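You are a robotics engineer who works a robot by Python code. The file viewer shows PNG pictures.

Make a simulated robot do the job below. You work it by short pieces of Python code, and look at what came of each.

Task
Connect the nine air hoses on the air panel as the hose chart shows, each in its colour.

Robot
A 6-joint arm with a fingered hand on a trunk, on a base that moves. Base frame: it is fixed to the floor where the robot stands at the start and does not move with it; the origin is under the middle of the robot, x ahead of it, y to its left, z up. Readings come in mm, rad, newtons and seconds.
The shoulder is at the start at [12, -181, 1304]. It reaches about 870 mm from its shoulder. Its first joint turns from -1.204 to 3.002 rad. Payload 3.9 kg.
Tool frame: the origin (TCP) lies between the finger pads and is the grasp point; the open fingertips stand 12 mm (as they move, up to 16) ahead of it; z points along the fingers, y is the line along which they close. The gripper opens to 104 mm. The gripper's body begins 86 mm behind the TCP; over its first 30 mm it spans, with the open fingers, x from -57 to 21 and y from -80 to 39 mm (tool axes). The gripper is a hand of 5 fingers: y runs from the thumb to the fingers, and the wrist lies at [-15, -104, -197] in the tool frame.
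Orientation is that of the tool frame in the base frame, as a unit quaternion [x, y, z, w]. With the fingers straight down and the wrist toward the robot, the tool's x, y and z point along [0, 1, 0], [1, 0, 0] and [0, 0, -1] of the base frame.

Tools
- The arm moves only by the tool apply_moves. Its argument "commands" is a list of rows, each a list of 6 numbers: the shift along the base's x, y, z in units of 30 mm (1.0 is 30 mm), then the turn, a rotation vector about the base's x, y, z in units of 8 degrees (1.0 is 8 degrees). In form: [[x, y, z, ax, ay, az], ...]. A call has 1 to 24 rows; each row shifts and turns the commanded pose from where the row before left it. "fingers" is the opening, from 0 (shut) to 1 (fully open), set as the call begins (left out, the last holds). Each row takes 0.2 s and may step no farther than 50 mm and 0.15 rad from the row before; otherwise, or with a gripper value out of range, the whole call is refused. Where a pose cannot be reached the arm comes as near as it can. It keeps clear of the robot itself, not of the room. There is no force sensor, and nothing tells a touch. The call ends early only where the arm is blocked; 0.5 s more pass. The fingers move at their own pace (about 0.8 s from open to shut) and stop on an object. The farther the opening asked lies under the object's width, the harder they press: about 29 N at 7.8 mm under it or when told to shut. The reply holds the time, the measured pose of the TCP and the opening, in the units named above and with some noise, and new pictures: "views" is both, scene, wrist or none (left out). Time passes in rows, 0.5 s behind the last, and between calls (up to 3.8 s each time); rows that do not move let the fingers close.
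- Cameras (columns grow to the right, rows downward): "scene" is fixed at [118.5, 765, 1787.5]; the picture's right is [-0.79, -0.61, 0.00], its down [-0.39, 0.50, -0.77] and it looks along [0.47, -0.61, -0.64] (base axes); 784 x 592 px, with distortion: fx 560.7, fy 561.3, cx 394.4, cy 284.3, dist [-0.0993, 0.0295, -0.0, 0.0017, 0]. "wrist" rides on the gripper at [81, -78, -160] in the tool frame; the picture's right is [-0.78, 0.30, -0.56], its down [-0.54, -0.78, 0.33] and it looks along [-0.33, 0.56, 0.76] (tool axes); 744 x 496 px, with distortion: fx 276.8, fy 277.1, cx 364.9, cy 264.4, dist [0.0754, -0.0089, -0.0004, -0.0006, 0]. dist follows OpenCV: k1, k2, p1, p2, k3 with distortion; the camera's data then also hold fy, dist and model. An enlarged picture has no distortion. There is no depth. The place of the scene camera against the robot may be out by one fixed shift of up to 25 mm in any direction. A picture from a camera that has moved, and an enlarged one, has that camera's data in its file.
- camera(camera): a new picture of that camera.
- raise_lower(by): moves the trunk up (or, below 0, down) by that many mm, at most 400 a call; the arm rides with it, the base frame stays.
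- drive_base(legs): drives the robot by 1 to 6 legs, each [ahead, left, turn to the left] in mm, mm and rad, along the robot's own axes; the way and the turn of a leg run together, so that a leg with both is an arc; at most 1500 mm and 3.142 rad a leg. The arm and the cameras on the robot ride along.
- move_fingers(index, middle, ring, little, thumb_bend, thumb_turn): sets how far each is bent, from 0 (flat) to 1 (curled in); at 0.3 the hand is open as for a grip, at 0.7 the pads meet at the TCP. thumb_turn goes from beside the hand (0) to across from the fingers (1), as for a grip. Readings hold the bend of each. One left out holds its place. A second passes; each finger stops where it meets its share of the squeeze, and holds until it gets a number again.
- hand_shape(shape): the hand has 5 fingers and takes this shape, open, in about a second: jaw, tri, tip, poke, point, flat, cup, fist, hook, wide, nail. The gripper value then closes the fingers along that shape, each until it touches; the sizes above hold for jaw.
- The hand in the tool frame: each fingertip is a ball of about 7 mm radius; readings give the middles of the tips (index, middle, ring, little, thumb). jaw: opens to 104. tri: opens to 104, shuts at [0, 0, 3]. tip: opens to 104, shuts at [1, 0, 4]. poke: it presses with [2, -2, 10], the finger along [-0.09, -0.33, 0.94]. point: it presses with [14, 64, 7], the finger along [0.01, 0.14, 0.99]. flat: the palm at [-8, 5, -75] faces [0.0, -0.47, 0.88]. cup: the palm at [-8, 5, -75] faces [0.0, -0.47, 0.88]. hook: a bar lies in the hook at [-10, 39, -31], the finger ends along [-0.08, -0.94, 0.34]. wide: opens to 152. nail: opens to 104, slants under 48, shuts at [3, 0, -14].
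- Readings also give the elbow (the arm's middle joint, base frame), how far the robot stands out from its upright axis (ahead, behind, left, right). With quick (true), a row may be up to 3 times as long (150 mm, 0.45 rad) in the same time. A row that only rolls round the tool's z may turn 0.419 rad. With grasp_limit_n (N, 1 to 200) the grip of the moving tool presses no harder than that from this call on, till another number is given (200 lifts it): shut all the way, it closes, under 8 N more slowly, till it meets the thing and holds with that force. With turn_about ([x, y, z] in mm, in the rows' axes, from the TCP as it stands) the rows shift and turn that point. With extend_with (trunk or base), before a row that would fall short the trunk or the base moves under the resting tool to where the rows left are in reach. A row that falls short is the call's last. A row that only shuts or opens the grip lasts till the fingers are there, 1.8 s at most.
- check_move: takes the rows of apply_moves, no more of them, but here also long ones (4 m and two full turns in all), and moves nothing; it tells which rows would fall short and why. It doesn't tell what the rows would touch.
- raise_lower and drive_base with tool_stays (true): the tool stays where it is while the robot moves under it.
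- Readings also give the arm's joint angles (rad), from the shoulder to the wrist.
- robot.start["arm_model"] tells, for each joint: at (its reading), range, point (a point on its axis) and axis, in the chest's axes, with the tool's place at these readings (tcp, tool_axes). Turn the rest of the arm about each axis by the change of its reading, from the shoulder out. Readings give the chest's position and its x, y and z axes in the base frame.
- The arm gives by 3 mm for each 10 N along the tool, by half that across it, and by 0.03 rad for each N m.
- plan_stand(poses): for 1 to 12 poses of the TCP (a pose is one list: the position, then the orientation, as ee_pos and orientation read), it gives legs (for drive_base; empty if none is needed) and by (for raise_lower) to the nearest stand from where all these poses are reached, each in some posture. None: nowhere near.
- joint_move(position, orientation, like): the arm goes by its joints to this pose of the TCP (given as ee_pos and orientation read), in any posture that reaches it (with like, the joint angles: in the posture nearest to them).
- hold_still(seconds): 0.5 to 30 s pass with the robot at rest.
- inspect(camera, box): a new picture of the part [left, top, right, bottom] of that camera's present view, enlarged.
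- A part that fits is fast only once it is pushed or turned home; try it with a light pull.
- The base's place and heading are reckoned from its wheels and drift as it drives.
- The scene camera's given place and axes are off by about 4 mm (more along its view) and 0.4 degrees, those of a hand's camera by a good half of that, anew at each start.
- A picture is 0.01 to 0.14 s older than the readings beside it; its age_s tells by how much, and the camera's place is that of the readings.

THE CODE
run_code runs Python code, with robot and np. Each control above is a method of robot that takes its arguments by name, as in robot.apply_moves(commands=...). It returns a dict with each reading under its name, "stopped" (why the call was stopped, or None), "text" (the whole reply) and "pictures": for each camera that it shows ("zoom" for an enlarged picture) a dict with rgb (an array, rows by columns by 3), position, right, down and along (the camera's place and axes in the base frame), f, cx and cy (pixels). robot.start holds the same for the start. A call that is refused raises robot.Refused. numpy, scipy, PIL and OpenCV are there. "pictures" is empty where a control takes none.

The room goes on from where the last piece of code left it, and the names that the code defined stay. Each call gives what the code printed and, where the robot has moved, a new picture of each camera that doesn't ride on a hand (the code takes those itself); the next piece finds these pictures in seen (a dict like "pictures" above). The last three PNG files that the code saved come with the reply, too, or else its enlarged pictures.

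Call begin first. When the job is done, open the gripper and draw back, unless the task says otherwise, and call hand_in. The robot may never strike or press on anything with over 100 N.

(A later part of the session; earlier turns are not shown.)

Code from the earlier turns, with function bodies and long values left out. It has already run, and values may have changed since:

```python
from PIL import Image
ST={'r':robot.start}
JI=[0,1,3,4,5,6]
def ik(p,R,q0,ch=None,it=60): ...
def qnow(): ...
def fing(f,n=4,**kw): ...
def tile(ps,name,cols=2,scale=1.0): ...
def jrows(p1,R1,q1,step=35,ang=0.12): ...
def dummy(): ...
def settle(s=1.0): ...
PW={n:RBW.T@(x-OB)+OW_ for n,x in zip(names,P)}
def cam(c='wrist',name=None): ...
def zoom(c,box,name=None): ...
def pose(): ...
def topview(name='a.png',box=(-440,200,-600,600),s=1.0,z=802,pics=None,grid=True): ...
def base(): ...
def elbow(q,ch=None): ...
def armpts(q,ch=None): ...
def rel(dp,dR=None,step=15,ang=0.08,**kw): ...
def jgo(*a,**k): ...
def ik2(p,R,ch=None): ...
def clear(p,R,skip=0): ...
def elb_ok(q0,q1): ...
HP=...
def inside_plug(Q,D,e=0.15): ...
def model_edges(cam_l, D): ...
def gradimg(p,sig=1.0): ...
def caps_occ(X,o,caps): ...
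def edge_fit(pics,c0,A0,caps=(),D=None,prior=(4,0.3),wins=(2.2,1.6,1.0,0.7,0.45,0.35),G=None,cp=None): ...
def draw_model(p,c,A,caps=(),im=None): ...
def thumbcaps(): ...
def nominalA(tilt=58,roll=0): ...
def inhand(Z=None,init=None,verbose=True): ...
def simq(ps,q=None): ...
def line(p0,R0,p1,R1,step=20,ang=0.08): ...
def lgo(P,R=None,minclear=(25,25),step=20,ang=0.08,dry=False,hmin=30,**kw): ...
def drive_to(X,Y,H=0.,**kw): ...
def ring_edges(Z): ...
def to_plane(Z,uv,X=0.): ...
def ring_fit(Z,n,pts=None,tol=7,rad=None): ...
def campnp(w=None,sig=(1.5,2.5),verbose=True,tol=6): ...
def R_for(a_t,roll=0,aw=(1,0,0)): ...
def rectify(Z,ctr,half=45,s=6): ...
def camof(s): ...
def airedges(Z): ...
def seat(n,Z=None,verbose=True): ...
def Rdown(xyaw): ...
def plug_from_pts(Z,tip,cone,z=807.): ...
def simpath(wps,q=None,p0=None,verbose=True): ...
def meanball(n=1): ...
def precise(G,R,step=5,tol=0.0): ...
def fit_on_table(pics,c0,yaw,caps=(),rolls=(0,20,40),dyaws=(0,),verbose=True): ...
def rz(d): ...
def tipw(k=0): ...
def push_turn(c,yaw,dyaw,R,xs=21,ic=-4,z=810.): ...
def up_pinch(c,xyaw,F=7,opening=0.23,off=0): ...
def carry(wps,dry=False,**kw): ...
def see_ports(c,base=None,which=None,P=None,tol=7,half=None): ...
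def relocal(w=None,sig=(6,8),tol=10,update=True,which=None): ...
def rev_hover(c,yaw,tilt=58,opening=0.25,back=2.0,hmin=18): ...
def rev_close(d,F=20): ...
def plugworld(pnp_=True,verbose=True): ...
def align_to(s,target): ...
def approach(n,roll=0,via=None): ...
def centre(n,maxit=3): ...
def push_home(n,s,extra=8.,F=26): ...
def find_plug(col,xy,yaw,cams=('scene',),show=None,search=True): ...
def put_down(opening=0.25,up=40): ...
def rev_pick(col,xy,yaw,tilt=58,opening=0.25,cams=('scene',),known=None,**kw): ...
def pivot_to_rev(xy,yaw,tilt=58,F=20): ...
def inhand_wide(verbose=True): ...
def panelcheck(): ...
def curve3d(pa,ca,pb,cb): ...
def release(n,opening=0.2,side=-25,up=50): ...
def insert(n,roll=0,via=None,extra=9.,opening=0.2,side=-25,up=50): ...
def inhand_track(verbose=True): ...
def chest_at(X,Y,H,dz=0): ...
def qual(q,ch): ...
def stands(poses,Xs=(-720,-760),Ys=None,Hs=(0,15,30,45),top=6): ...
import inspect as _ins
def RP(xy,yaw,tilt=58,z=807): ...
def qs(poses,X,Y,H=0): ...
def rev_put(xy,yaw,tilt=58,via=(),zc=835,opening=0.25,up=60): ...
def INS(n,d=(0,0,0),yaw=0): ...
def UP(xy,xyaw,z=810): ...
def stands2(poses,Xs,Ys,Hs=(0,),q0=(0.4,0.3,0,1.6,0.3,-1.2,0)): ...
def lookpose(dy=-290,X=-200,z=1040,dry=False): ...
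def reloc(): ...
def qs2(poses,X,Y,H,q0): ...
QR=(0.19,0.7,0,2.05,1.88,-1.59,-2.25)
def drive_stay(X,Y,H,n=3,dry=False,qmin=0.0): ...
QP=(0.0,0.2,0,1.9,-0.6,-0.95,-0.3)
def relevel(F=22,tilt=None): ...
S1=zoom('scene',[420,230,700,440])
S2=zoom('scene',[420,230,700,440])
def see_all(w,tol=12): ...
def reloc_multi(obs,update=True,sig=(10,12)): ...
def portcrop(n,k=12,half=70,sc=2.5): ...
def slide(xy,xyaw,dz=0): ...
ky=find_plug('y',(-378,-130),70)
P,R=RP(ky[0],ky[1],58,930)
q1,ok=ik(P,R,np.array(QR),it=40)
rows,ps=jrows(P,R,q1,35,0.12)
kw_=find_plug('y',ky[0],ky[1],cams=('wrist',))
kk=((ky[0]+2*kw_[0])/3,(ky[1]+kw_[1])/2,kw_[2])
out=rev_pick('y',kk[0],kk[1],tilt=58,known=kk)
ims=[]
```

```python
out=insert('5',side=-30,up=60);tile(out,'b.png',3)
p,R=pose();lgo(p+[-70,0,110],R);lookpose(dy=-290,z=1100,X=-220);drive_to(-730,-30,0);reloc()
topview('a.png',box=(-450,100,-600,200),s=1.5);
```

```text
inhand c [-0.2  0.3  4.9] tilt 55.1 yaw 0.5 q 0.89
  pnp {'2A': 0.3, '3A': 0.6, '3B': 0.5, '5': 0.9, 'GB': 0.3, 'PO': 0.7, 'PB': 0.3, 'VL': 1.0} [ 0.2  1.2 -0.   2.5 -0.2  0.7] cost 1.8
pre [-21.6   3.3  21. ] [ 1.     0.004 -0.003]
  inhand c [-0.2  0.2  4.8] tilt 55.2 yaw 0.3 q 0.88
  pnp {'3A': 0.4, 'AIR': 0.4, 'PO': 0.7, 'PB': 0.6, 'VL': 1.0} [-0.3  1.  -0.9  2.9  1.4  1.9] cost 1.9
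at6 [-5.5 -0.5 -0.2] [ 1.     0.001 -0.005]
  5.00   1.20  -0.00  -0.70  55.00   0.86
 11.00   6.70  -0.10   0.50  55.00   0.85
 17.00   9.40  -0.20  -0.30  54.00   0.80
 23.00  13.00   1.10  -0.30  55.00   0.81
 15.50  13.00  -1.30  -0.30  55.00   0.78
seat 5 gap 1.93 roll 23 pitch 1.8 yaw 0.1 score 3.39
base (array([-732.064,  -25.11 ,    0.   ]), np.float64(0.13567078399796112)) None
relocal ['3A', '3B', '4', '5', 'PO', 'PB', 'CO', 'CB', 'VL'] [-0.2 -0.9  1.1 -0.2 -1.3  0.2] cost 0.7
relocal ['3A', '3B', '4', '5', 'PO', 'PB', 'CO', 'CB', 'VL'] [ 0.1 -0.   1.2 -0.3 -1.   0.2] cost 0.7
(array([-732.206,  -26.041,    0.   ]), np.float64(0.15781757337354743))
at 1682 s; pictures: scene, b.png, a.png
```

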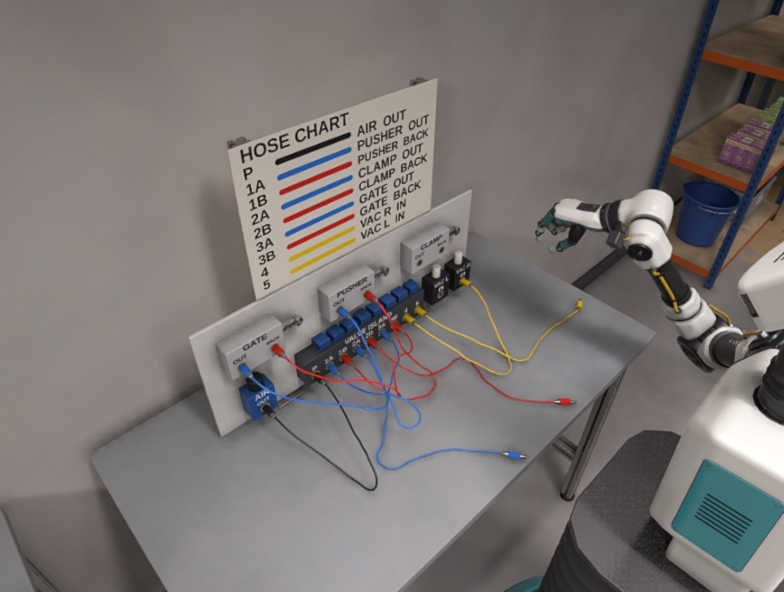

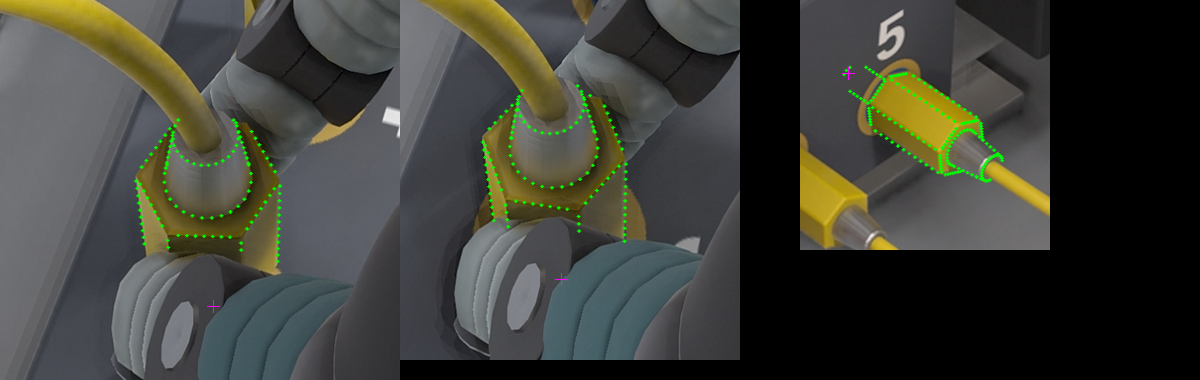

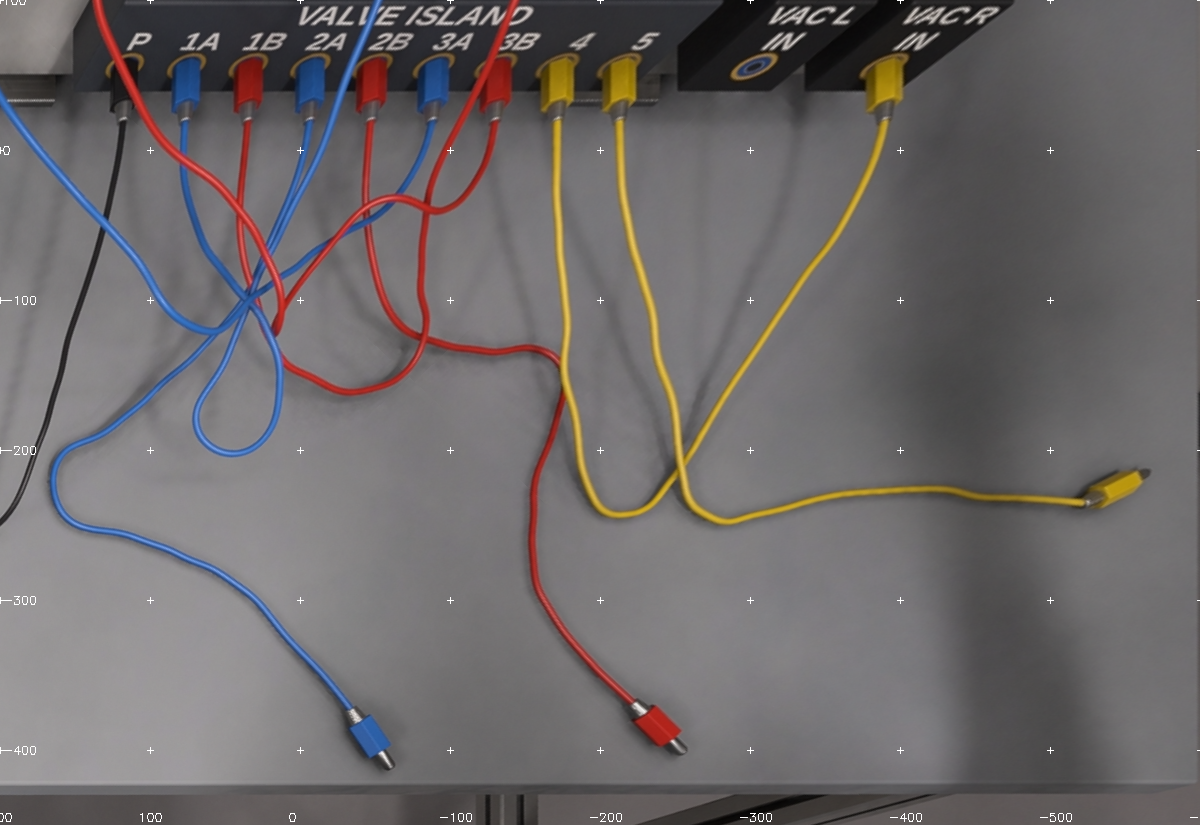

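```python
ky=find_plug('y',(-226,-537),-62);print(ky[:2])
tile([portcrop(n,half=90,sc=2) for n in ('3B','4','5','VR')],'a.png',4);Image.fromarray(ky[2]).save('b.png')
qs2([RP(ky[0],ky[1],57,900),RP(ky[0],ky[1],57),RP((-235,-530),-92,55,822),RP((-170,-440),-50,56,900),RP((-120,-300),-10,56,930),INS('VL'),INS('VL',(14,0,0))],*base()[0][:2],0,QP)
```

```text
plug [-228.789 -535.088  806.566] yaw -63.6 pitch 0.4 score 129/162
(array([-229.022, -534.532,  807.055]), np.float64(-63.60549524178468))
(np.float64(-732.2064935371684), np.float64(-26.040995928660806), 0)
   (True, 0.35, [-0.04, 0.8, 1.91, 0.02, -0.83, -0.3], [116.0, 345.0], [-699.0, -446.0, 961.0])
   (True, 0.07, [-0.03, 0.59, 1.68, -0.14, -0.61, -0.36], [25.0, 347.0], [-700.0, -392.0, 917.0])
   (True, 0.21, [0.2, 0.35, 1.57, -0.55, -1.03, -0.1], [39.0, 278.0], [-632.0, -322.0, 889.0])
   (True, 0.48, [0.18, 0.48, 1.92, 0.19, -0.93, -0.83], [149.0, 305.0], [-639.0, -362.0, 906.0])
   (True, 0.5, [0.4, 0.44, 1.9, 0.91, -1.14, -1.54], [198.0, 235.0], [-578.0, -350.0, 920.0])
   (True, 0.39, [0.67, 0.21, 1.37, 0.96, -1.12, -2.0], [131.0, 136.0], [-495.0, -277.0, 942.0])
   (True, 0.38, [0.72, 0.2, 1.29, 0.97, -1.11, -2.04], [131.0, 122.0], [-482.0, -273.0, 953.0])
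at 1682 s; pictures: a.png, b.png
```

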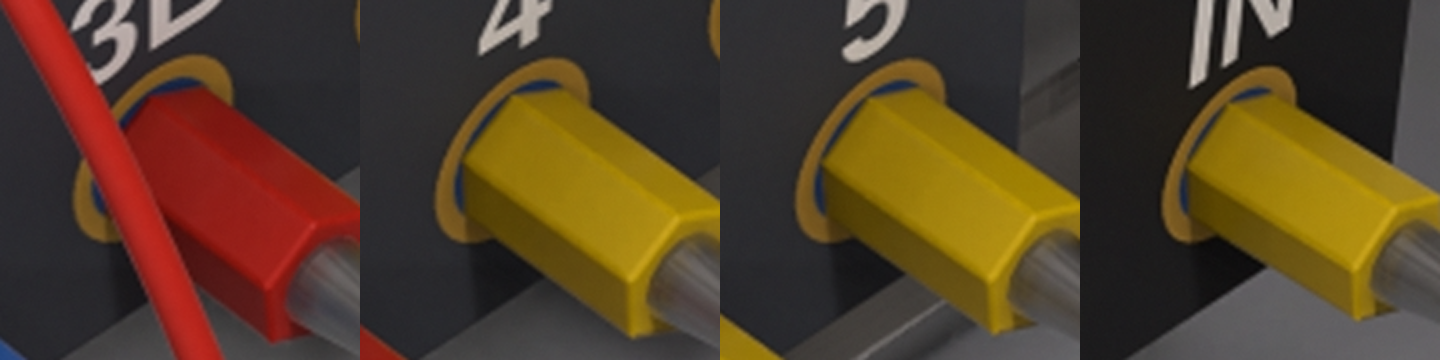

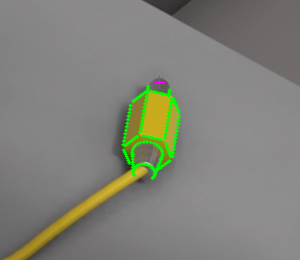

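```python
src=_ins.getsource(rev_pick).replace("ST['r']['width']<7","ST['r']['width']<5.5");exec(src,globals())
P,R=RP(ky[0],ky[1],57,920);q1,ok=ik(P,R,np.array(QP),it=40);jgo(P,R,q1)
out=rev_pick('y',ky[0],ky[1],tilt=57,known=ky)
carry([RP((-236,-538),-85,56,820)]);settle(0.7);carry([RP((-240,-540),-100,56,820)]);settle(0.7);out.append(inhand_track()[2][60:440,170:570])
carry([RP((-215,-500),-75,56,860),RP((-170,-440),-50,56,910)]);out.append(inhand_track()[2][60:440,170:570])
tile(out[1:],'a.png',4)
```

```text
plug [-228.819 -535.433  806.811] yaw -63.5 pitch -0.1 score 140/159
 wrist offset [-0.373 -0.404 -0.097]
ball z 807.1 widths 12.8 7.9
inhand c [-0.979  0.456  6.503] tilt 56.8 yaw -1.7 tip [-15.204  -0.316  28.253] score 100/115
  inhand c [-1.   0.4  6.5] tilt 56.8 yaw -1.7 q 0.87
  inhand c [-0.7 -0.3  6. ] tilt 56.4 yaw -2.5 q 0.85
  inhand c [-1.   0.5  7. ] tilt 56.1 yaw -1.2 q 0.86
at 1699 s; pictures: scene, a.png
```

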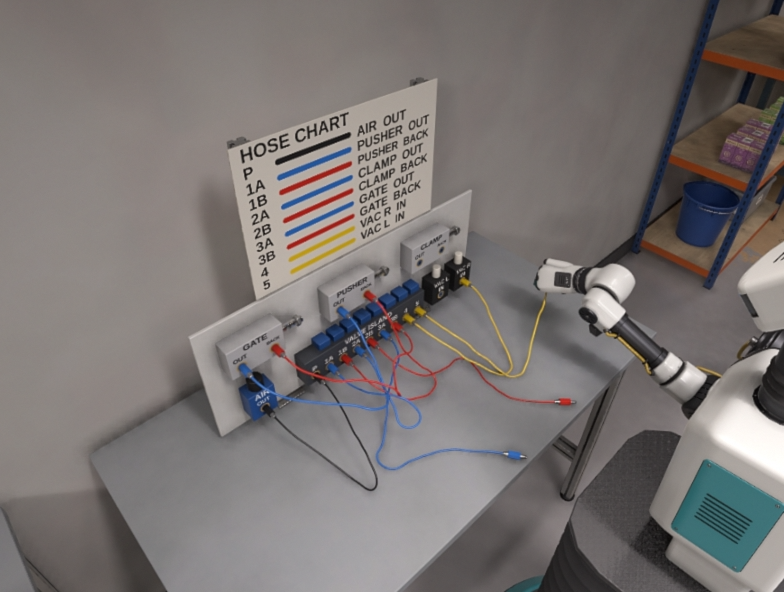

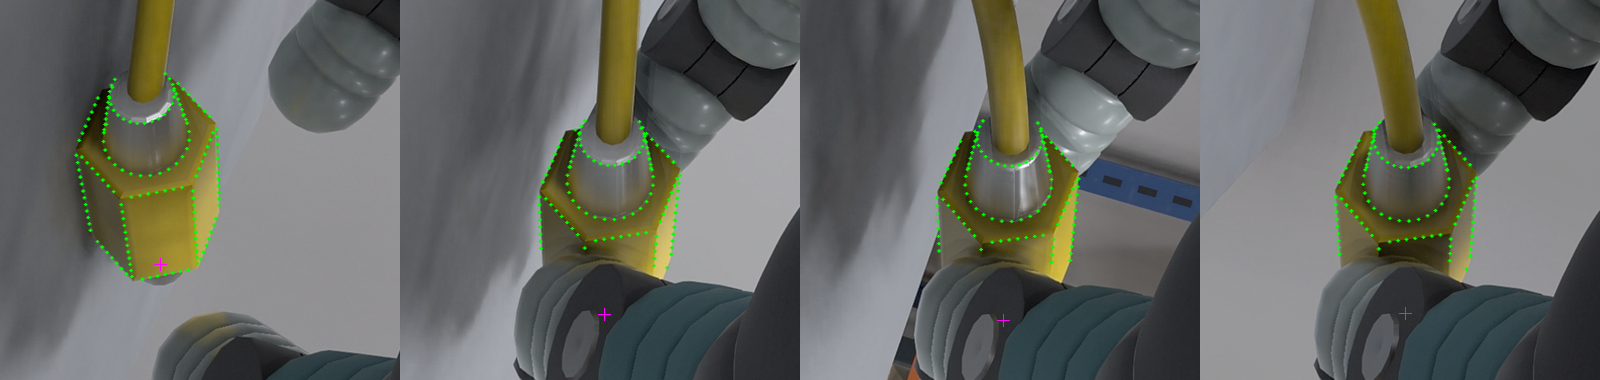

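```python
carry([RP((-135,-340),-20,56,945),RP((-95,-250),0,56,930)]);inhand_track();reloc()
out=insert('VL',side=-10,up=70);tile(out,'b.png',3)
p,R=pose();lgo(p+[-70,0,100],R);lookpose(dy=-330,z=1100,X=-220)
topview('a.png',box=(-450,100,-600,200),s=1.5);
```

```text
inhand c [-0.8  0.2  6.9] tilt 56.2 yaw -1.6 q 0.88
relocal ['3A', '3B', '4', '5', 'PO', 'PB', 'VL', 'VR'] [-0.3  3.3 -1.1  1.   0.6 -0.6] cost 1.4
relocal ['3A', '3B', '4', '5', 'PO', 'PB', 'VL', 'VR'] [ 0.2 -0.2 -0.9  0.9  1.2  0.8] cost 1.1
(array([-732.321,  -22.976,    0.   ]), np.float64(0.16842770761557554))
  inhand c [-0.7  0.   6.6] tilt 55.9 yaw -1.4 q 0.88
  pnp {'4': 0.5, '5': 0.5, 'PO': 0.7, 'PB': 0.5, 'VL': 0.9, 'VR': 0.4} [-0.3 -0.7 -0.   0.9 -0.7  0.3] cost 8.8
pre [-23.4  -0.3  22.3] [1.    0.007 0.006]
  inhand c [-0.9 -0.2  6.4] tilt 55.5 yaw -0.1 q 0.91
  pnp {'PO': 0.7, 'PB': 0.5, 'VR': 0.5} [ 1.  -0.5  1.8  0.6 -0.7 -0.5] cost 1.1
at6 [-5.5 -0.2  1.5] [1.    0.02  0.012]
  inhand c [-0.6 -0.2  6.6] tilt 56.0 yaw -0.4 q 0.90
  pnp {'PO': 0.7, 'PB': 0.5, 'VR': 0.4} [ 0.8  0.6  0.2  2.   0.2 -0.1] cost 0.7
at6b [-5.4 -0.4 -0.3] [1.    0.016 0.002]
  5.00   4.40   0.30   0.20  54.00   0.91
 11.00   8.60   0.10   0.20  53.00   0.87
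 17.00   9.50   0.60   1.00  53.00   0.84
 23.00  14.90   0.40   0.30  54.00   0.84
 15.50  14.50   1.20  -0.60  55.00   0.88
seat VL gap 2.03 roll 17 pitch -0.1 yaw 0.7 score 3.46
at 1725 s; pictures: scene, b.png, a.png
```

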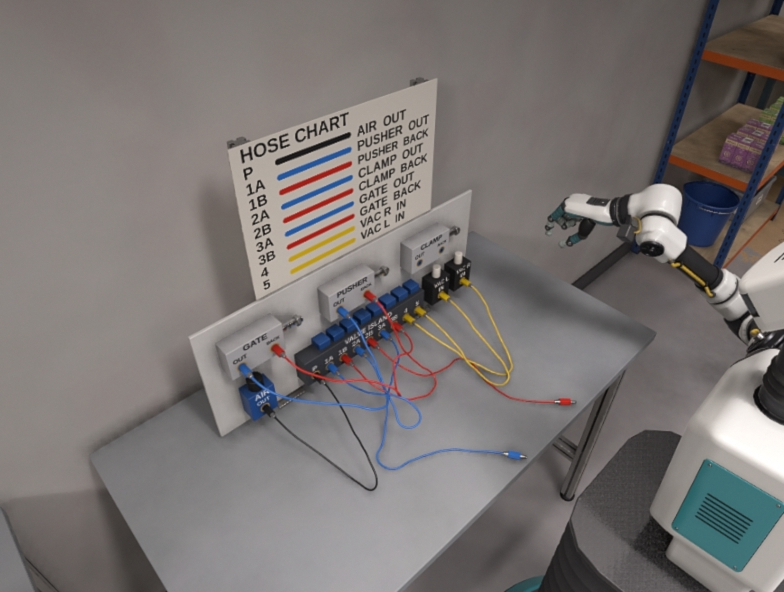

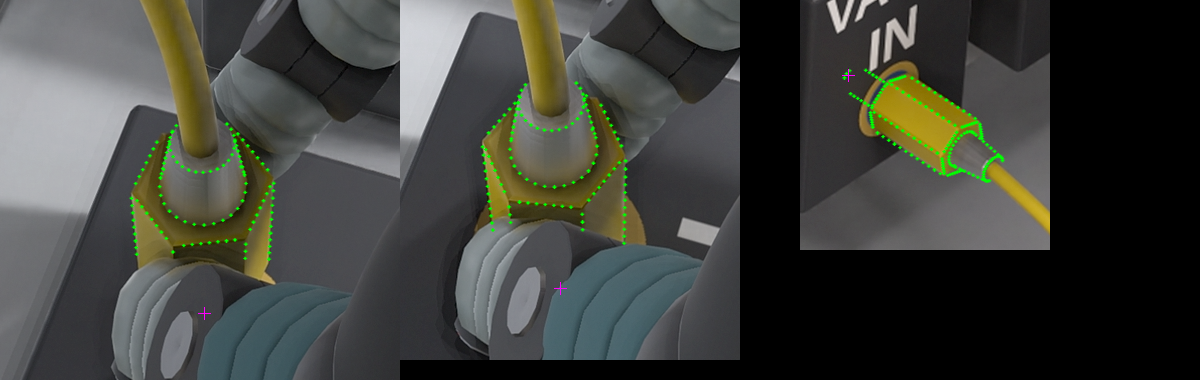

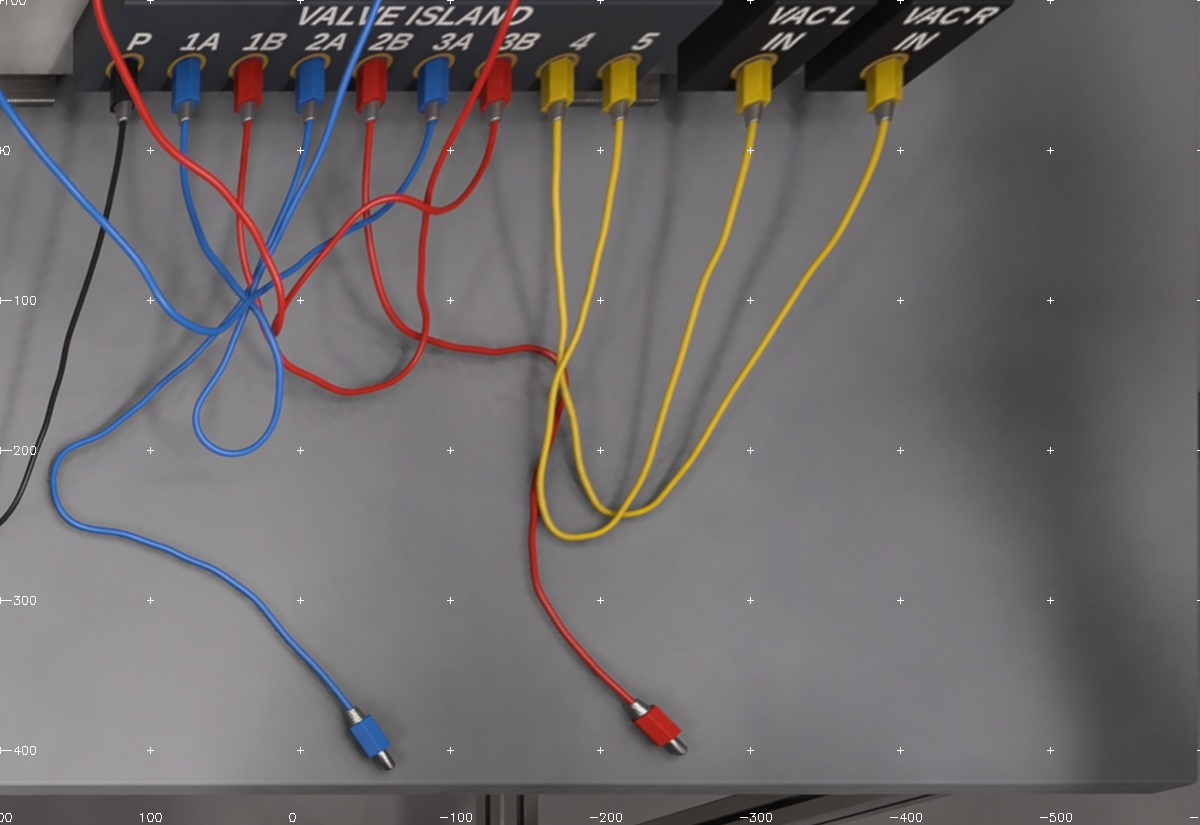

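```python
k2=find_plug('b',(-391,-42),-143);k3=find_plug('r',(-385,-233),-133);print(k2[:2],k3[:2])
for k in (k2,k3):
  for tl in (55,):
    o=stands2([RP(k[0],k[1],tl,880),RP(k[0],k[1],tl)],Xs=(-730,-780,-830,-880),Ys=range(int(k[0][1])+300,int(k[0][1])+720,50),Hs=(0,-12,-25,-38),q0=(0.1,0.3,0,1.6,-0.9,-1.3,0.2))
    for H in (0,-12,-25,-38): print([x for x in o if x[3]==H][0])
    print()
tile([k2[2],k3[2],portcrop('VL',half=65,sc=2),portcrop('VR',half=65,sc=2)],'a.png',4)
```

```text
plug [-392.554  -43.11   807.036] yaw -148.2 pitch 3.4 score 167/222
plug [-385.025 -233.424  806.535] yaw -135.1 pitch 1.0 score 148/174
(array([-392.707,  -42.795,  807.532]), np.float64(-148.24846669789972)) (array([-385.221, -232.911,  807.154]), np.float64(-135.05655183809577))
(0.03, -730, 508, 0, [0.26, 0.42, 1.39, -0.68, -1.9, 0.32], [0.3, 0.49, 1.55, -0.65, -1.76, 0.47])
(0.03, -730, 558, 0, [0.28, 0.51, 1.29, -0.59, -1.82, 0.36], [0.3, 0.6, 1.46, -0.53, -1.67, 0.49])
(0.03, -730, 608, 0, [0.33, 0.59, 1.15, -0.52, -1.72, 0.38], [0.33, 0.68, 1.34, -0.44, -1.56, 0.5])
(0.03, -730, 658, 0, [0.39, 0.64, 0.96, -0.5, -1.59, 0.38], [0.41, 0.74, 1.17, -0.4, -1.42, 0.5])

(0.03, -730, 508, 0, [0.26, 0.42, 1.39, -0.68, -1.9, 0.32], [0.3, 0.49, 1.55, -0.65, -1.76, 0.47])
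(0.03, -780, 558, -12, [0.71, 0.2, 0.78, -0.94, -1.56, 0.29], [0.73, 0.22, 0.99, -0.92, -1.44, 0.48])
(0.03, -730, 608, -25, [0.83, 0.08, 0.58, -1.07, -1.39, 0.27], [0.84, 0.09, 0.84, -1.02, -1.26, 0.49])
(-0.08, -730, 558, -38, [0.9, -0.22, 0.37, -1.29, -1.35, 0.33], [0.94, -0.19, 0.69, -1.24, -1.25, 0.6])

(0.03, -730, 118, 0, [0.15, -0.14, 1.63, -1.28, -1.75, 0.07], [0.22, -0.13, 1.79, -1.23, -1.66, 0.29])
(0.03, -730, 168, 0, [0.15, 0.02, 1.64, -1.11, -1.78, 0.07], [0.22, 0.03, 1.8, -1.08, -1.68, 0.28])
(0.03, -730, 218, 0, [0.14, 0.17, 1.63, -0.94, -1.81, 0.11], [0.21, 0.2, 1.79, -0.93, -1.68, 0.3])
(0.03, -780, 168, 0, [0.29, 0.02, 1.46, -1.1, -1.76, 0.12], [0.36, 0.02, 1.61, -1.08, -1.66, 0.32])

(0.03, -730, 118, 0, [0.15, -0.14, 1.63, -1.28, -1.75, 0.07], [0.22, -0.13, 1.79, -1.23, -1.66, 0.29])
(0.03, -730, 218, -12, [0.28, -0.09, 1.47, -1.16, -1.58, 0.02], [0.35, -0.08, 1.63, -1.15, -1.48, 0.22])
(0.03, -730, 318, -25, [0.51, -0.1, 1.14, -1.14, -1.36, 0.01], [0.56, -0.09, 1.32, -1.1, -1.26, 0.22])
(0.02, -730, 418, -38, [0.86, -0.14, 0.5, -1.25, -1.12, 0.14], [0.87, -0.12, 0.78, -1.13, -1.0, 0.41])
at 1725 s; pictures: a.png
```

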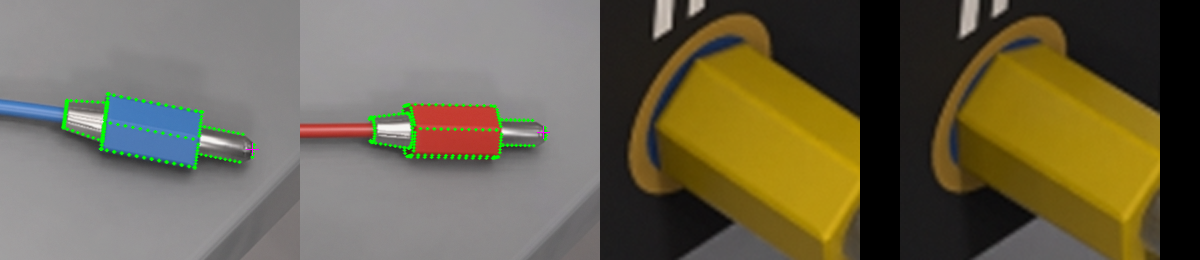

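```python
def segd(P,a,b):
    t=np.clip(((P-a)@(b-a))/((b-a)@(b-a)),0,1);return np.linalg.norm(P-(a+t[:,None]*(b-a)),axis=1).min()
def pl(*pts): return np.vstack([np.linspace(a,b,15) for a,b in zip(pts[:-1],pts[1:])])
HOSES={'black':pl([-45,281,875],[-270,205,832],[-45,152,875]),'blue':pl([-45,114,875],[-230,80,865],[-45,76,1016]),'red':pl([-45,76,875],[-205,0,875],[-45,4,1016]),'yel':pl([-45,-114,875],[-200,-140,845],[-275,-160,825],[-260,-205,830],[-45,-316,875])}
def hoseclear(P,R,X,Y,H,q0):
    ch=chest_at(X,Y,H);q,ok=ik(P,R,np.array(q0,float),ch,it=40);pt,ax=armpts(q,ch);w_,a=pt[4],ax[4];Xh=P+HP@R.T
    print('wrist',pt[5].round(),'housing',(w_-105*a).round(),(w_+45*a).round(),'elbow',elbow(q,ch).round(),q[JI].round(2))
    for n,C in HOSES.items(): print('   ',n,'housing %.0f'%(segd(C,w_-105*a,w_+45*a)-45),'forearm %.0f'%(segd(C,pt[3],pt[4])-45),'hand %.0f'%np.linalg.norm(C[:,None]-Xh[None],axis=2).min())
QB=(0.1,0.3,0,1.6,-0.9,-1.3,0.2)
hoseclear(*RP(k2[0],k2[1],55),-740,560,0,QB);hoseclear(*RP(k3[0],k3[1],55),-740,300,0,QB);print(len(HP))
```

```text
wrist [-329.   81.  909.] housing [-311.  177.  841.] [-317.  107.  974.] elbow [-609.  219.  919.] [ 0.32  0.5   1.24 -0.6  -1.65  0.49]
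    black housing 6 forearm 91 hand 56
    blue housing 67 forearm 75 hand 52
    red housing 134 forearm 134 hand 81
    yel housing 257 forearm 260 hand 118
wrist [-351.  -98.  909.] housing [-342.   -1.  841.] [-352.  -70.  974.] elbow [-649.   -4.  889.] [ 0.17  0.38  1.52 -0.72 -1.62  0.36]
    black housing 174 forearm 240 hand 229
    blue housing 96 forearm 144 hand 126
    red housing 95 forearm 118 hand 95
    yel housing 120 forearm 127 hand 37
28
at 1725 s; pictures: none, as the robot has not moved
```

```python
drive_to(-745,560,0);lookpose(dy=-380,z=1110,X=-220);reloc()
P,R=RP(k2[0],k2[1],53,950);q1,ok=ik(P,R,np.array(QB),it=40);print(ok,q1.round(2))
rows,ps=jrows(P,R,q1,35,0.12);print(np.array([p for p,_ in ps])[::2].round())
jgo(P,R,q1);settle(0.5)
kw_=find_plug('b',k2[0],k2[1],cams=('wrist',));print(kw_[:2]);Image.fromarray(kw_[2]).save('a.png')
lgo(*RP(k2[0],k2[1],53,837),minclear=(15,15),hmin=18,dry=True)
```

```text
base (array([-745.37,  562.23,    0.  ]), np.float64(-0.5764174260544953)) None
Traceback (most recent call last):
  File "code246", line 2, in <module>
    drive_to(-745,560,0);lookpose(dy=-380,z=1110,X=-220);reloc()
                         ~~~~~~~~^^^^^^^^^^^^^^^^^^^^^^^
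  File "code146", line 4, in lookpose
    b,h=base();P=b+rz(h)@[X+740,dy,z];R=Rv(10+h,25);q1,ok=ik(P,R,QV,it=40);assert ok
                                                                                  ^^
AssertionError
at 1729 s; pictures: scene
```

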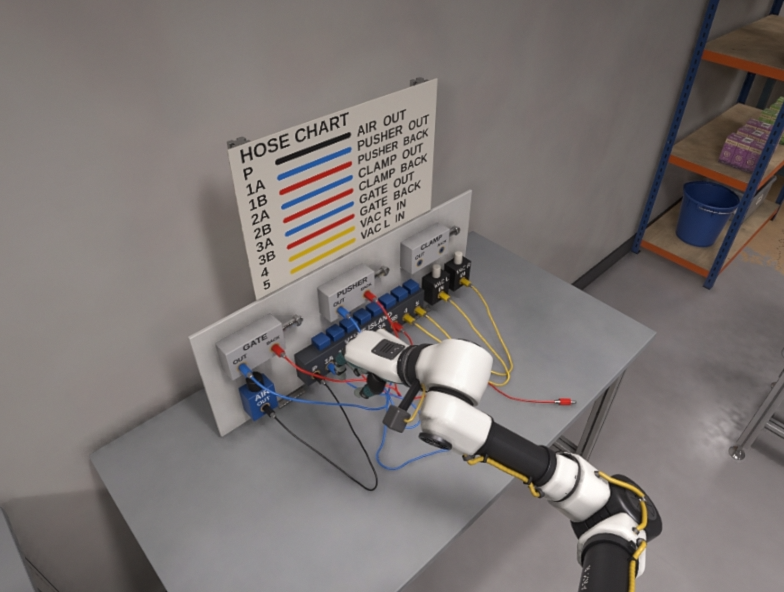

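```python
reloc();print(qnow().round(2))
P,R=RP(k2[0],k2[1],53,960);q1,ok=ik(P,R,np.array(QB),it=40);print(ok,q1.round(2))
rows,ps=jrows(P,R,q1,35,0.12)
for p,R_ in ps[::2]:
    Xh=p+HP@R_.T;print(p.round(),[int(np.linalg.norm(C[:,None]-Xh[None],axis=2).min()) for C in HOSES.values()])
jgo(P,R,q1,dry=True);dummy()
```

```text
relocal ['AIR', 'GO', 'GB'] [ 1.9 -1.6  0.9  0.9 -0.7  2.7] cost 0.6
relocal ['AIR', 'GO', 'GB'] [ 0.2 -0.3  0.9  0.9 -0.5  1. ] cost 0.5
(array([-744.21 ,  558.963,    0.   ]), np.float64(-0.36669602382156036))
[ 0.42  1.03  0.    2.26  0.87 -1.22  0.47]
True [ 0.44  0.66  0.    1.54 -0.5  -1.94  0.22]
[-225.  227. 1099.] [238, 224, 267, 426]
[-214.  165. 1081.] [220, 165, 216, 369]
[-218.  101. 1058.] [216, 126, 158, 305]
[-236.   47. 1034.] [229, 124, 126, 251]
[-263.    6. 1012.] [243, 143, 123, 212]
[-296.  -23.  993.] [233, 155, 135, 189]
[-334.  -40.  977.] [204, 164, 141, 180]
[-371.  -44.  966.] [175, 135, 152, 184]
[-390.  -41.  962.] [159, 122, 155, 188]
clear [155.968 185.581] elbow 2000 q [ 0.441  0.657  0.     1.541 -0.498 -1.935  0.216] 16 NOT MOVED
at 1729 s; pictures: scene
```

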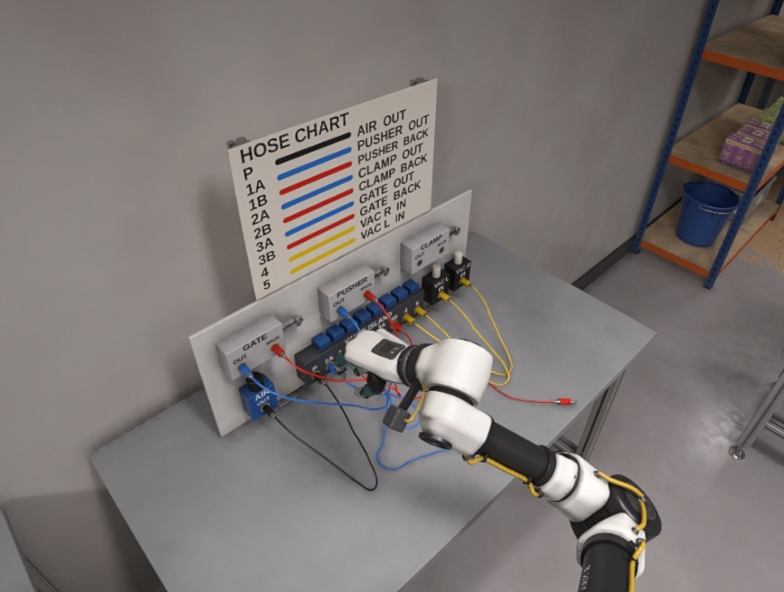

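```python
jgo(P,R,q1);settle(0.5)
kw_=find_plug('b',k2[0],k2[1],cams=('wrist',));print(kw_[:2])
assert np.linalg.norm(k2[0]-kw_[0])<7
kk=((k2[0]+2*kw_[0])/3,(k2[1]+kw_[1])/2,kw_[2])
out=rev_pick('b',kk[0],kk[1],tilt=54,known=kk);tile(out,'a.png',3)
```

```text
plug [-392.618  -40.723  806.687] yaw -146.0 pitch 0.4 score 134/163
(array([-392.398,  -40.414,  807.056]), np.float64(-145.9529956497747))
plug [-391.885  -41.221  807.387] yaw -145.8 pitch 0.2 score 137/156
 wrist offset [ 0.421 -0.306  0.084]
ball z 807.6 widths 12.1 9.0
inhand c [-0.022  0.49   5.07 ] tilt 53.5 yaw 0.1 tip [-15.497   0.532  25.964] score 108/116
  inhand c [-0.   0.5  5.1] tilt 53.5 yaw 0.1 q 0.93
at 1741 s; pictures: scene, a.png
```

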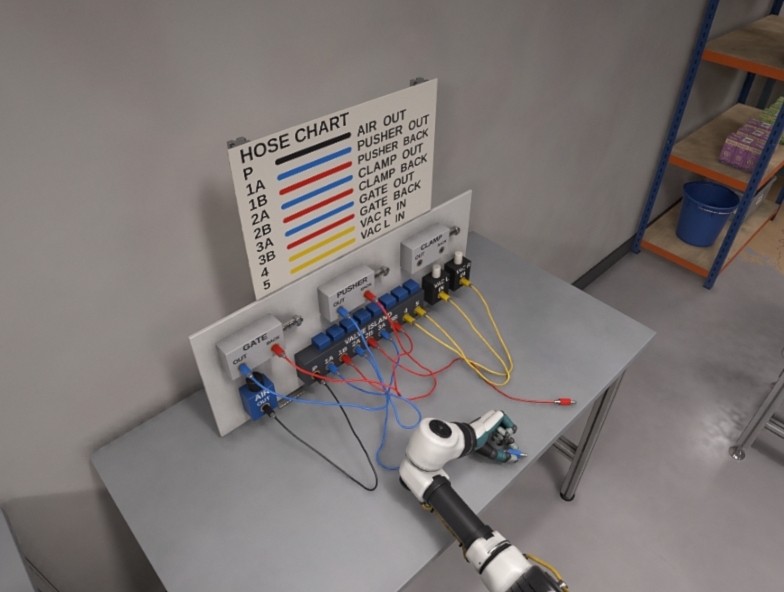

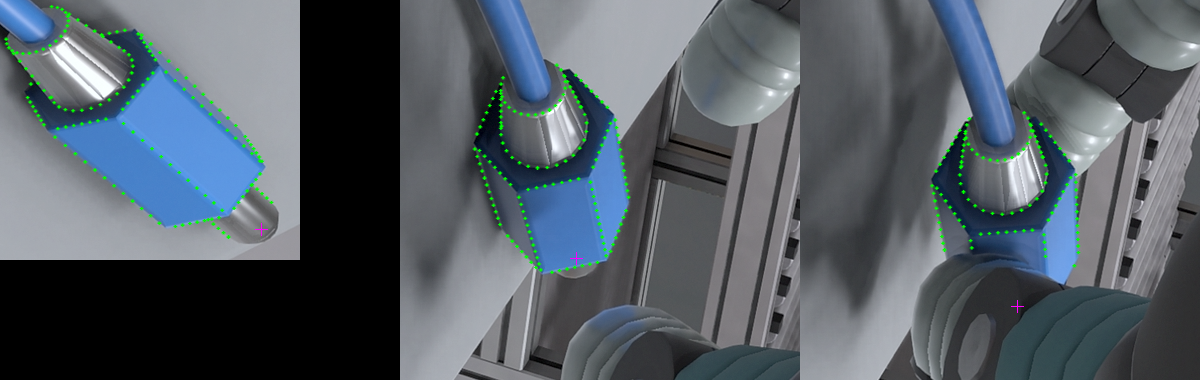

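```python
rel([0,0,35],step=10);ims=[]
for dx,dy in ((-10,-100),(-30,-100)):
    b,h=base();drive_to(b[0]+dx,b[1]+dy,0);ims.append(zoom('scene',[320,290,600,500])['rgb'])
inhand_track();print(pose()[0]);tile(ims,'a.png',2,0.9)
```

```text
base (array([-752.023,  463.946,    0.   ]), np.float64(-0.13751290576923086)) None
base (array([-780.028,  357.782,    0.   ]), np.float64(-0.42399180333464276)) None
  inhand c [0.  0.4 4.8] tilt 53.2 yaw -0.3 q 0.91
[-430.238 -237.127  852.1  ]
at 1747 s; pictures: scene, a.png
```

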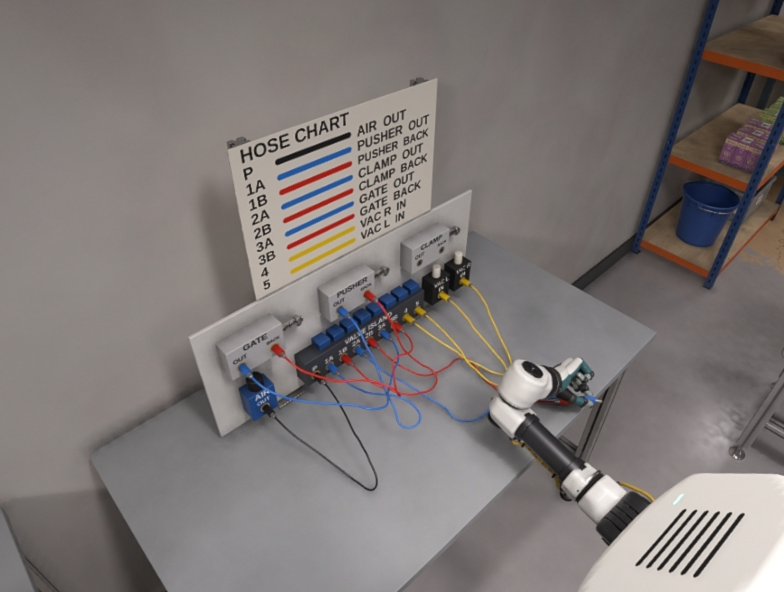

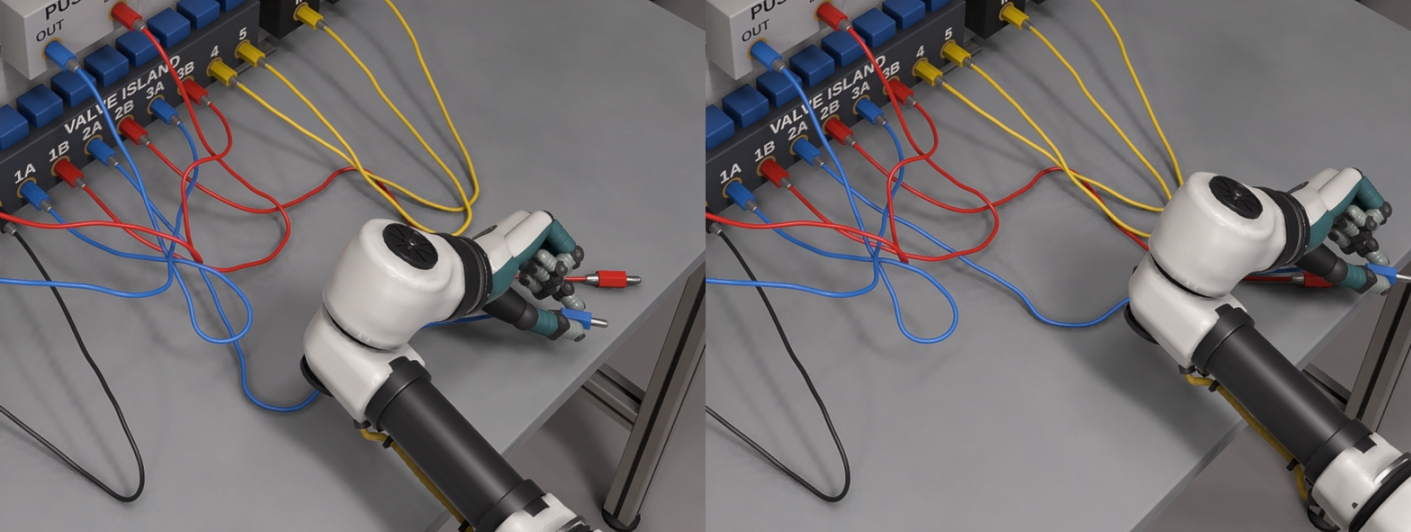

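```python
rel([0,0,40],step=12);drive_stay(-780,240,0,n=1)
W3=[RP((-370,-290),-120,54,930),RP((-300,-320),-95,54,990)];carry(W3,dry=True);carry(W3);S1=zoom('scene',[320,250,600,460])
drive_stay(-755,130,0,n=1)
W4=[RP((-230,-290),-55,55,1050),RP((-160,-230),-20,55,1080)];carry(W4,dry=True);carry(W4);S2=zoom('scene',[320,250,600,460]);inhand_track()
tile([S1['rgb'],S2['rgb']],'a.png',2,0.9)
```

```text
(0.0, [0.35, 0.29, 1.63, -0.87, -1.95, 0.22])
(-0.01, [0.34, 0.3, 1.64, -0.86, -1.96, 0.22])
Traceback (most recent call last):
  File "code250", line 2, in <module>
    rel([0,0,40],step=12);drive_stay(-780,240,0,n=1)
                          ~~~~~~~~~~^^^^^^^^^^^^^^^^
  File "code158", line 16, in drive_stay
    raise Fail('drive_stay')
Fail: drive_stay
at 1749 s; pictures: scene
```

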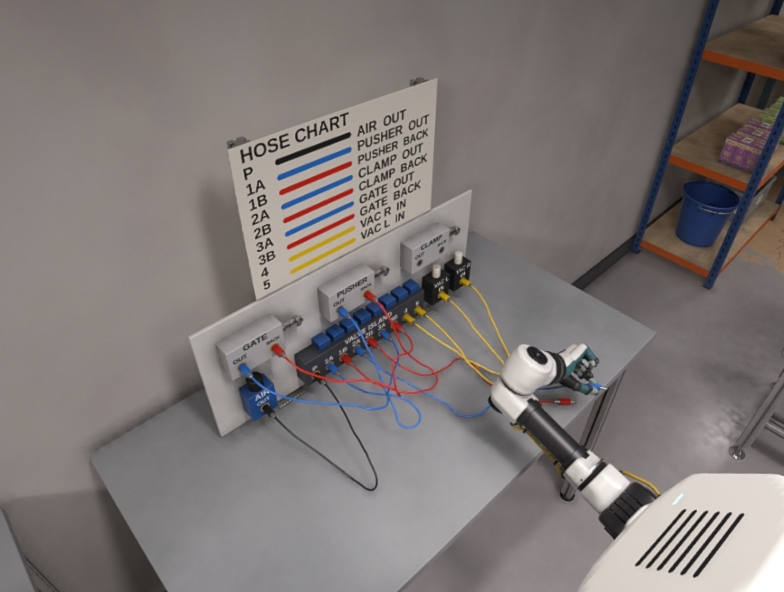

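```python
W3=[RP((-400,-260),-125,54,915)];carry(W3)
drive_stay(-780,230,0,n=1)
W3=[RP((-350,-295),-110,54,950),RP((-300,-320),-90,54,990)];carry(W3,dry=True);carry(W3);S1=zoom('scene',[320,250,600,460])
drive_stay(-755,120,0,n=1)
W4=[RP((-230,-290),-55,55,1050),RP((-160,-230),-20,55,1080)];carry(W4,dry=True);carry(W4);S2=zoom('scene',[320,250,600,460]);inhand_track()
tile([S1['rgb'],S2['rgb']],'a.png',2,0.9)
```

```text
base (array([-780.627,  231.048,    0.   ]), np.float64(-0.19480868528231324)) None tool moved [-2.  -2.2 -2.3] [ 0.27  0.33  0.    1.83 -0.74 -1.74 -0.01]
carry: ok True clear [109.209 255.   ] housing [134.916 318.397] qmin [ 0.27  0.33  1.83 -0.74 -1.74 -0.25] qmax [ 0.32  0.72  1.91 -0.09 -1.42 -0.01] every row is in reach
fingertips at the last pose, as now bent (base frame): [[324.0, -213.0, 990.0], [321.0, -166.0, 1033.0], [318.0, -169.0, 1052.0], [315.0, -172.0, 1064.0], [300.0, -206.0, 991.0]]
base (array([-756.591,  120.492,    0.   ]), np.float64(0.3208533303354281)) None tool moved [ 2.4 -1.  -0.3] [ 0.36  0.27  0.    2.1  -0.48 -1.58 -0.52]
carry: ok True clear [186.682 146.292] housing [229.76  284.259] qmin [ 0.36  0.27  2.01 -0.48 -1.58 -1.14] qmax [ 0.61  0.75  2.22  0.98 -1.29 -0.52] every row is in reach
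fingertips at the last pose, as now bent (base frame): [[475.0, -149.0, 1080.0], [429.0, -134.0, 1122.0], [431.0, -137.0, 1141.0], [432.0, -141.0, 1153.0], [461.0, -167.0, 1081.0
  inhand c [-0.5  0.9  4.9] tilt 45.9 yaw -1.5 q 0.89
at 1764 s; pictures: scene, a.png
```

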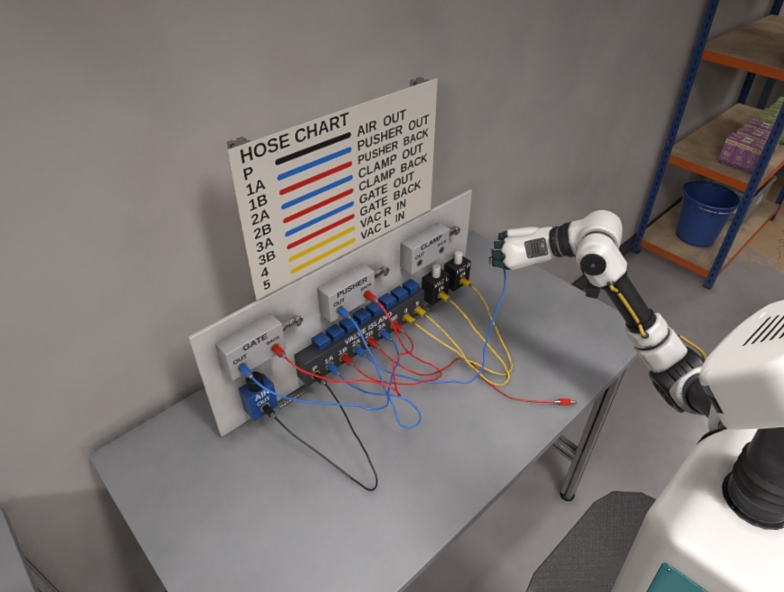

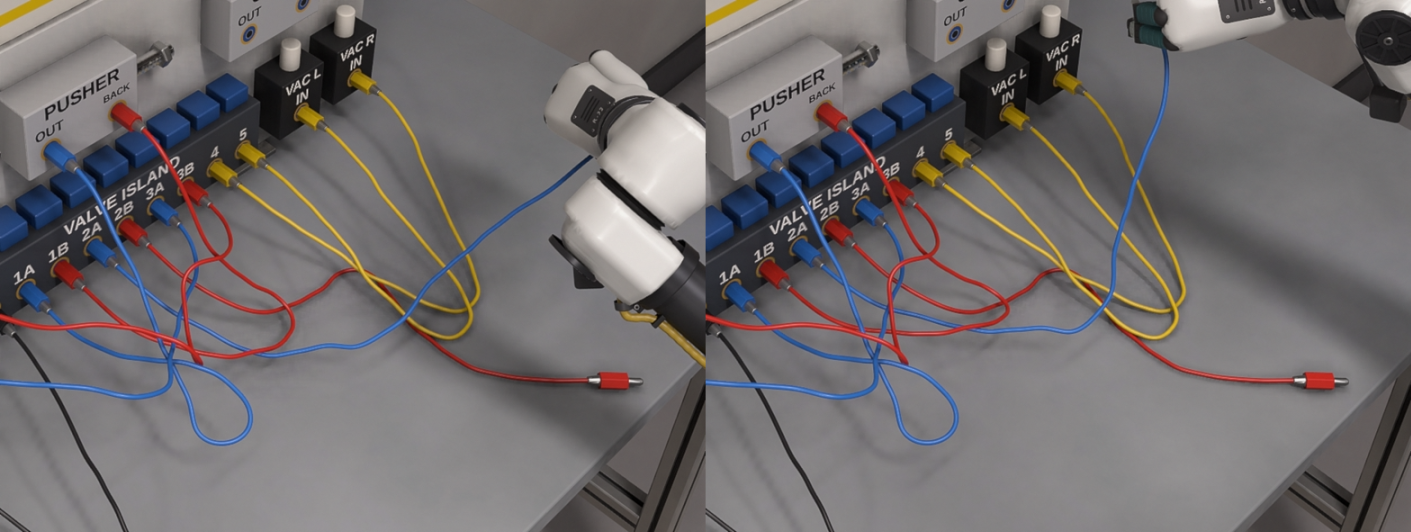

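```python
fing(0,1,grasp_limit_n=26)
lgo(*RP((-100,-165),0,48,1055));reloc();c,A,im=inhand_track()
R=R_for(A[:,0],0);tt=c+26*A[:,0];print('clearance when seated',clear(PW['CO']+[14,0,0]-R@tt,R))
F=np.array(ST['r']['fingertips']);print(((PW['CO']+[14,0,0]-R@tt)+F@R.T).round())
w=cam('wrist','w.png')
```

```text
relocal ['P', '1B', '2A', '2B', '3A', '3B', '4', '5', 'PO', 'PB', 'CO', 'CB', 'VL'] [3.9 3.3 0.5 1.1 1.2 5.7] cost 0.9
relocal ['P', '1B', '2A', '2B', '3A', '3B', '4', '5', 'PO', 'PB', 'CO', 'CB', 'VL'] [-0.1 -0.1  0.3  1.2  0.3  0.1] cost 0.5
(array([-754.875,  121.058,    0.   ]), np.float64(0.6523012580839241))
  inhand c [0.3 0.5 4.7] tilt 45.4 yaw -4.0 q 0.83
clearance when seated (np.float64(212.17625256500367), np.float64(6.227991613973362))
[[ -14. -143. 1016.]
 [ -51. -160. 1067.]
 [ -44. -162. 1083.]
 [ -39. -164. 1095.]
 [ -13. -166. 1017.]]
at 1768 s; pictures: scene, w.png
```

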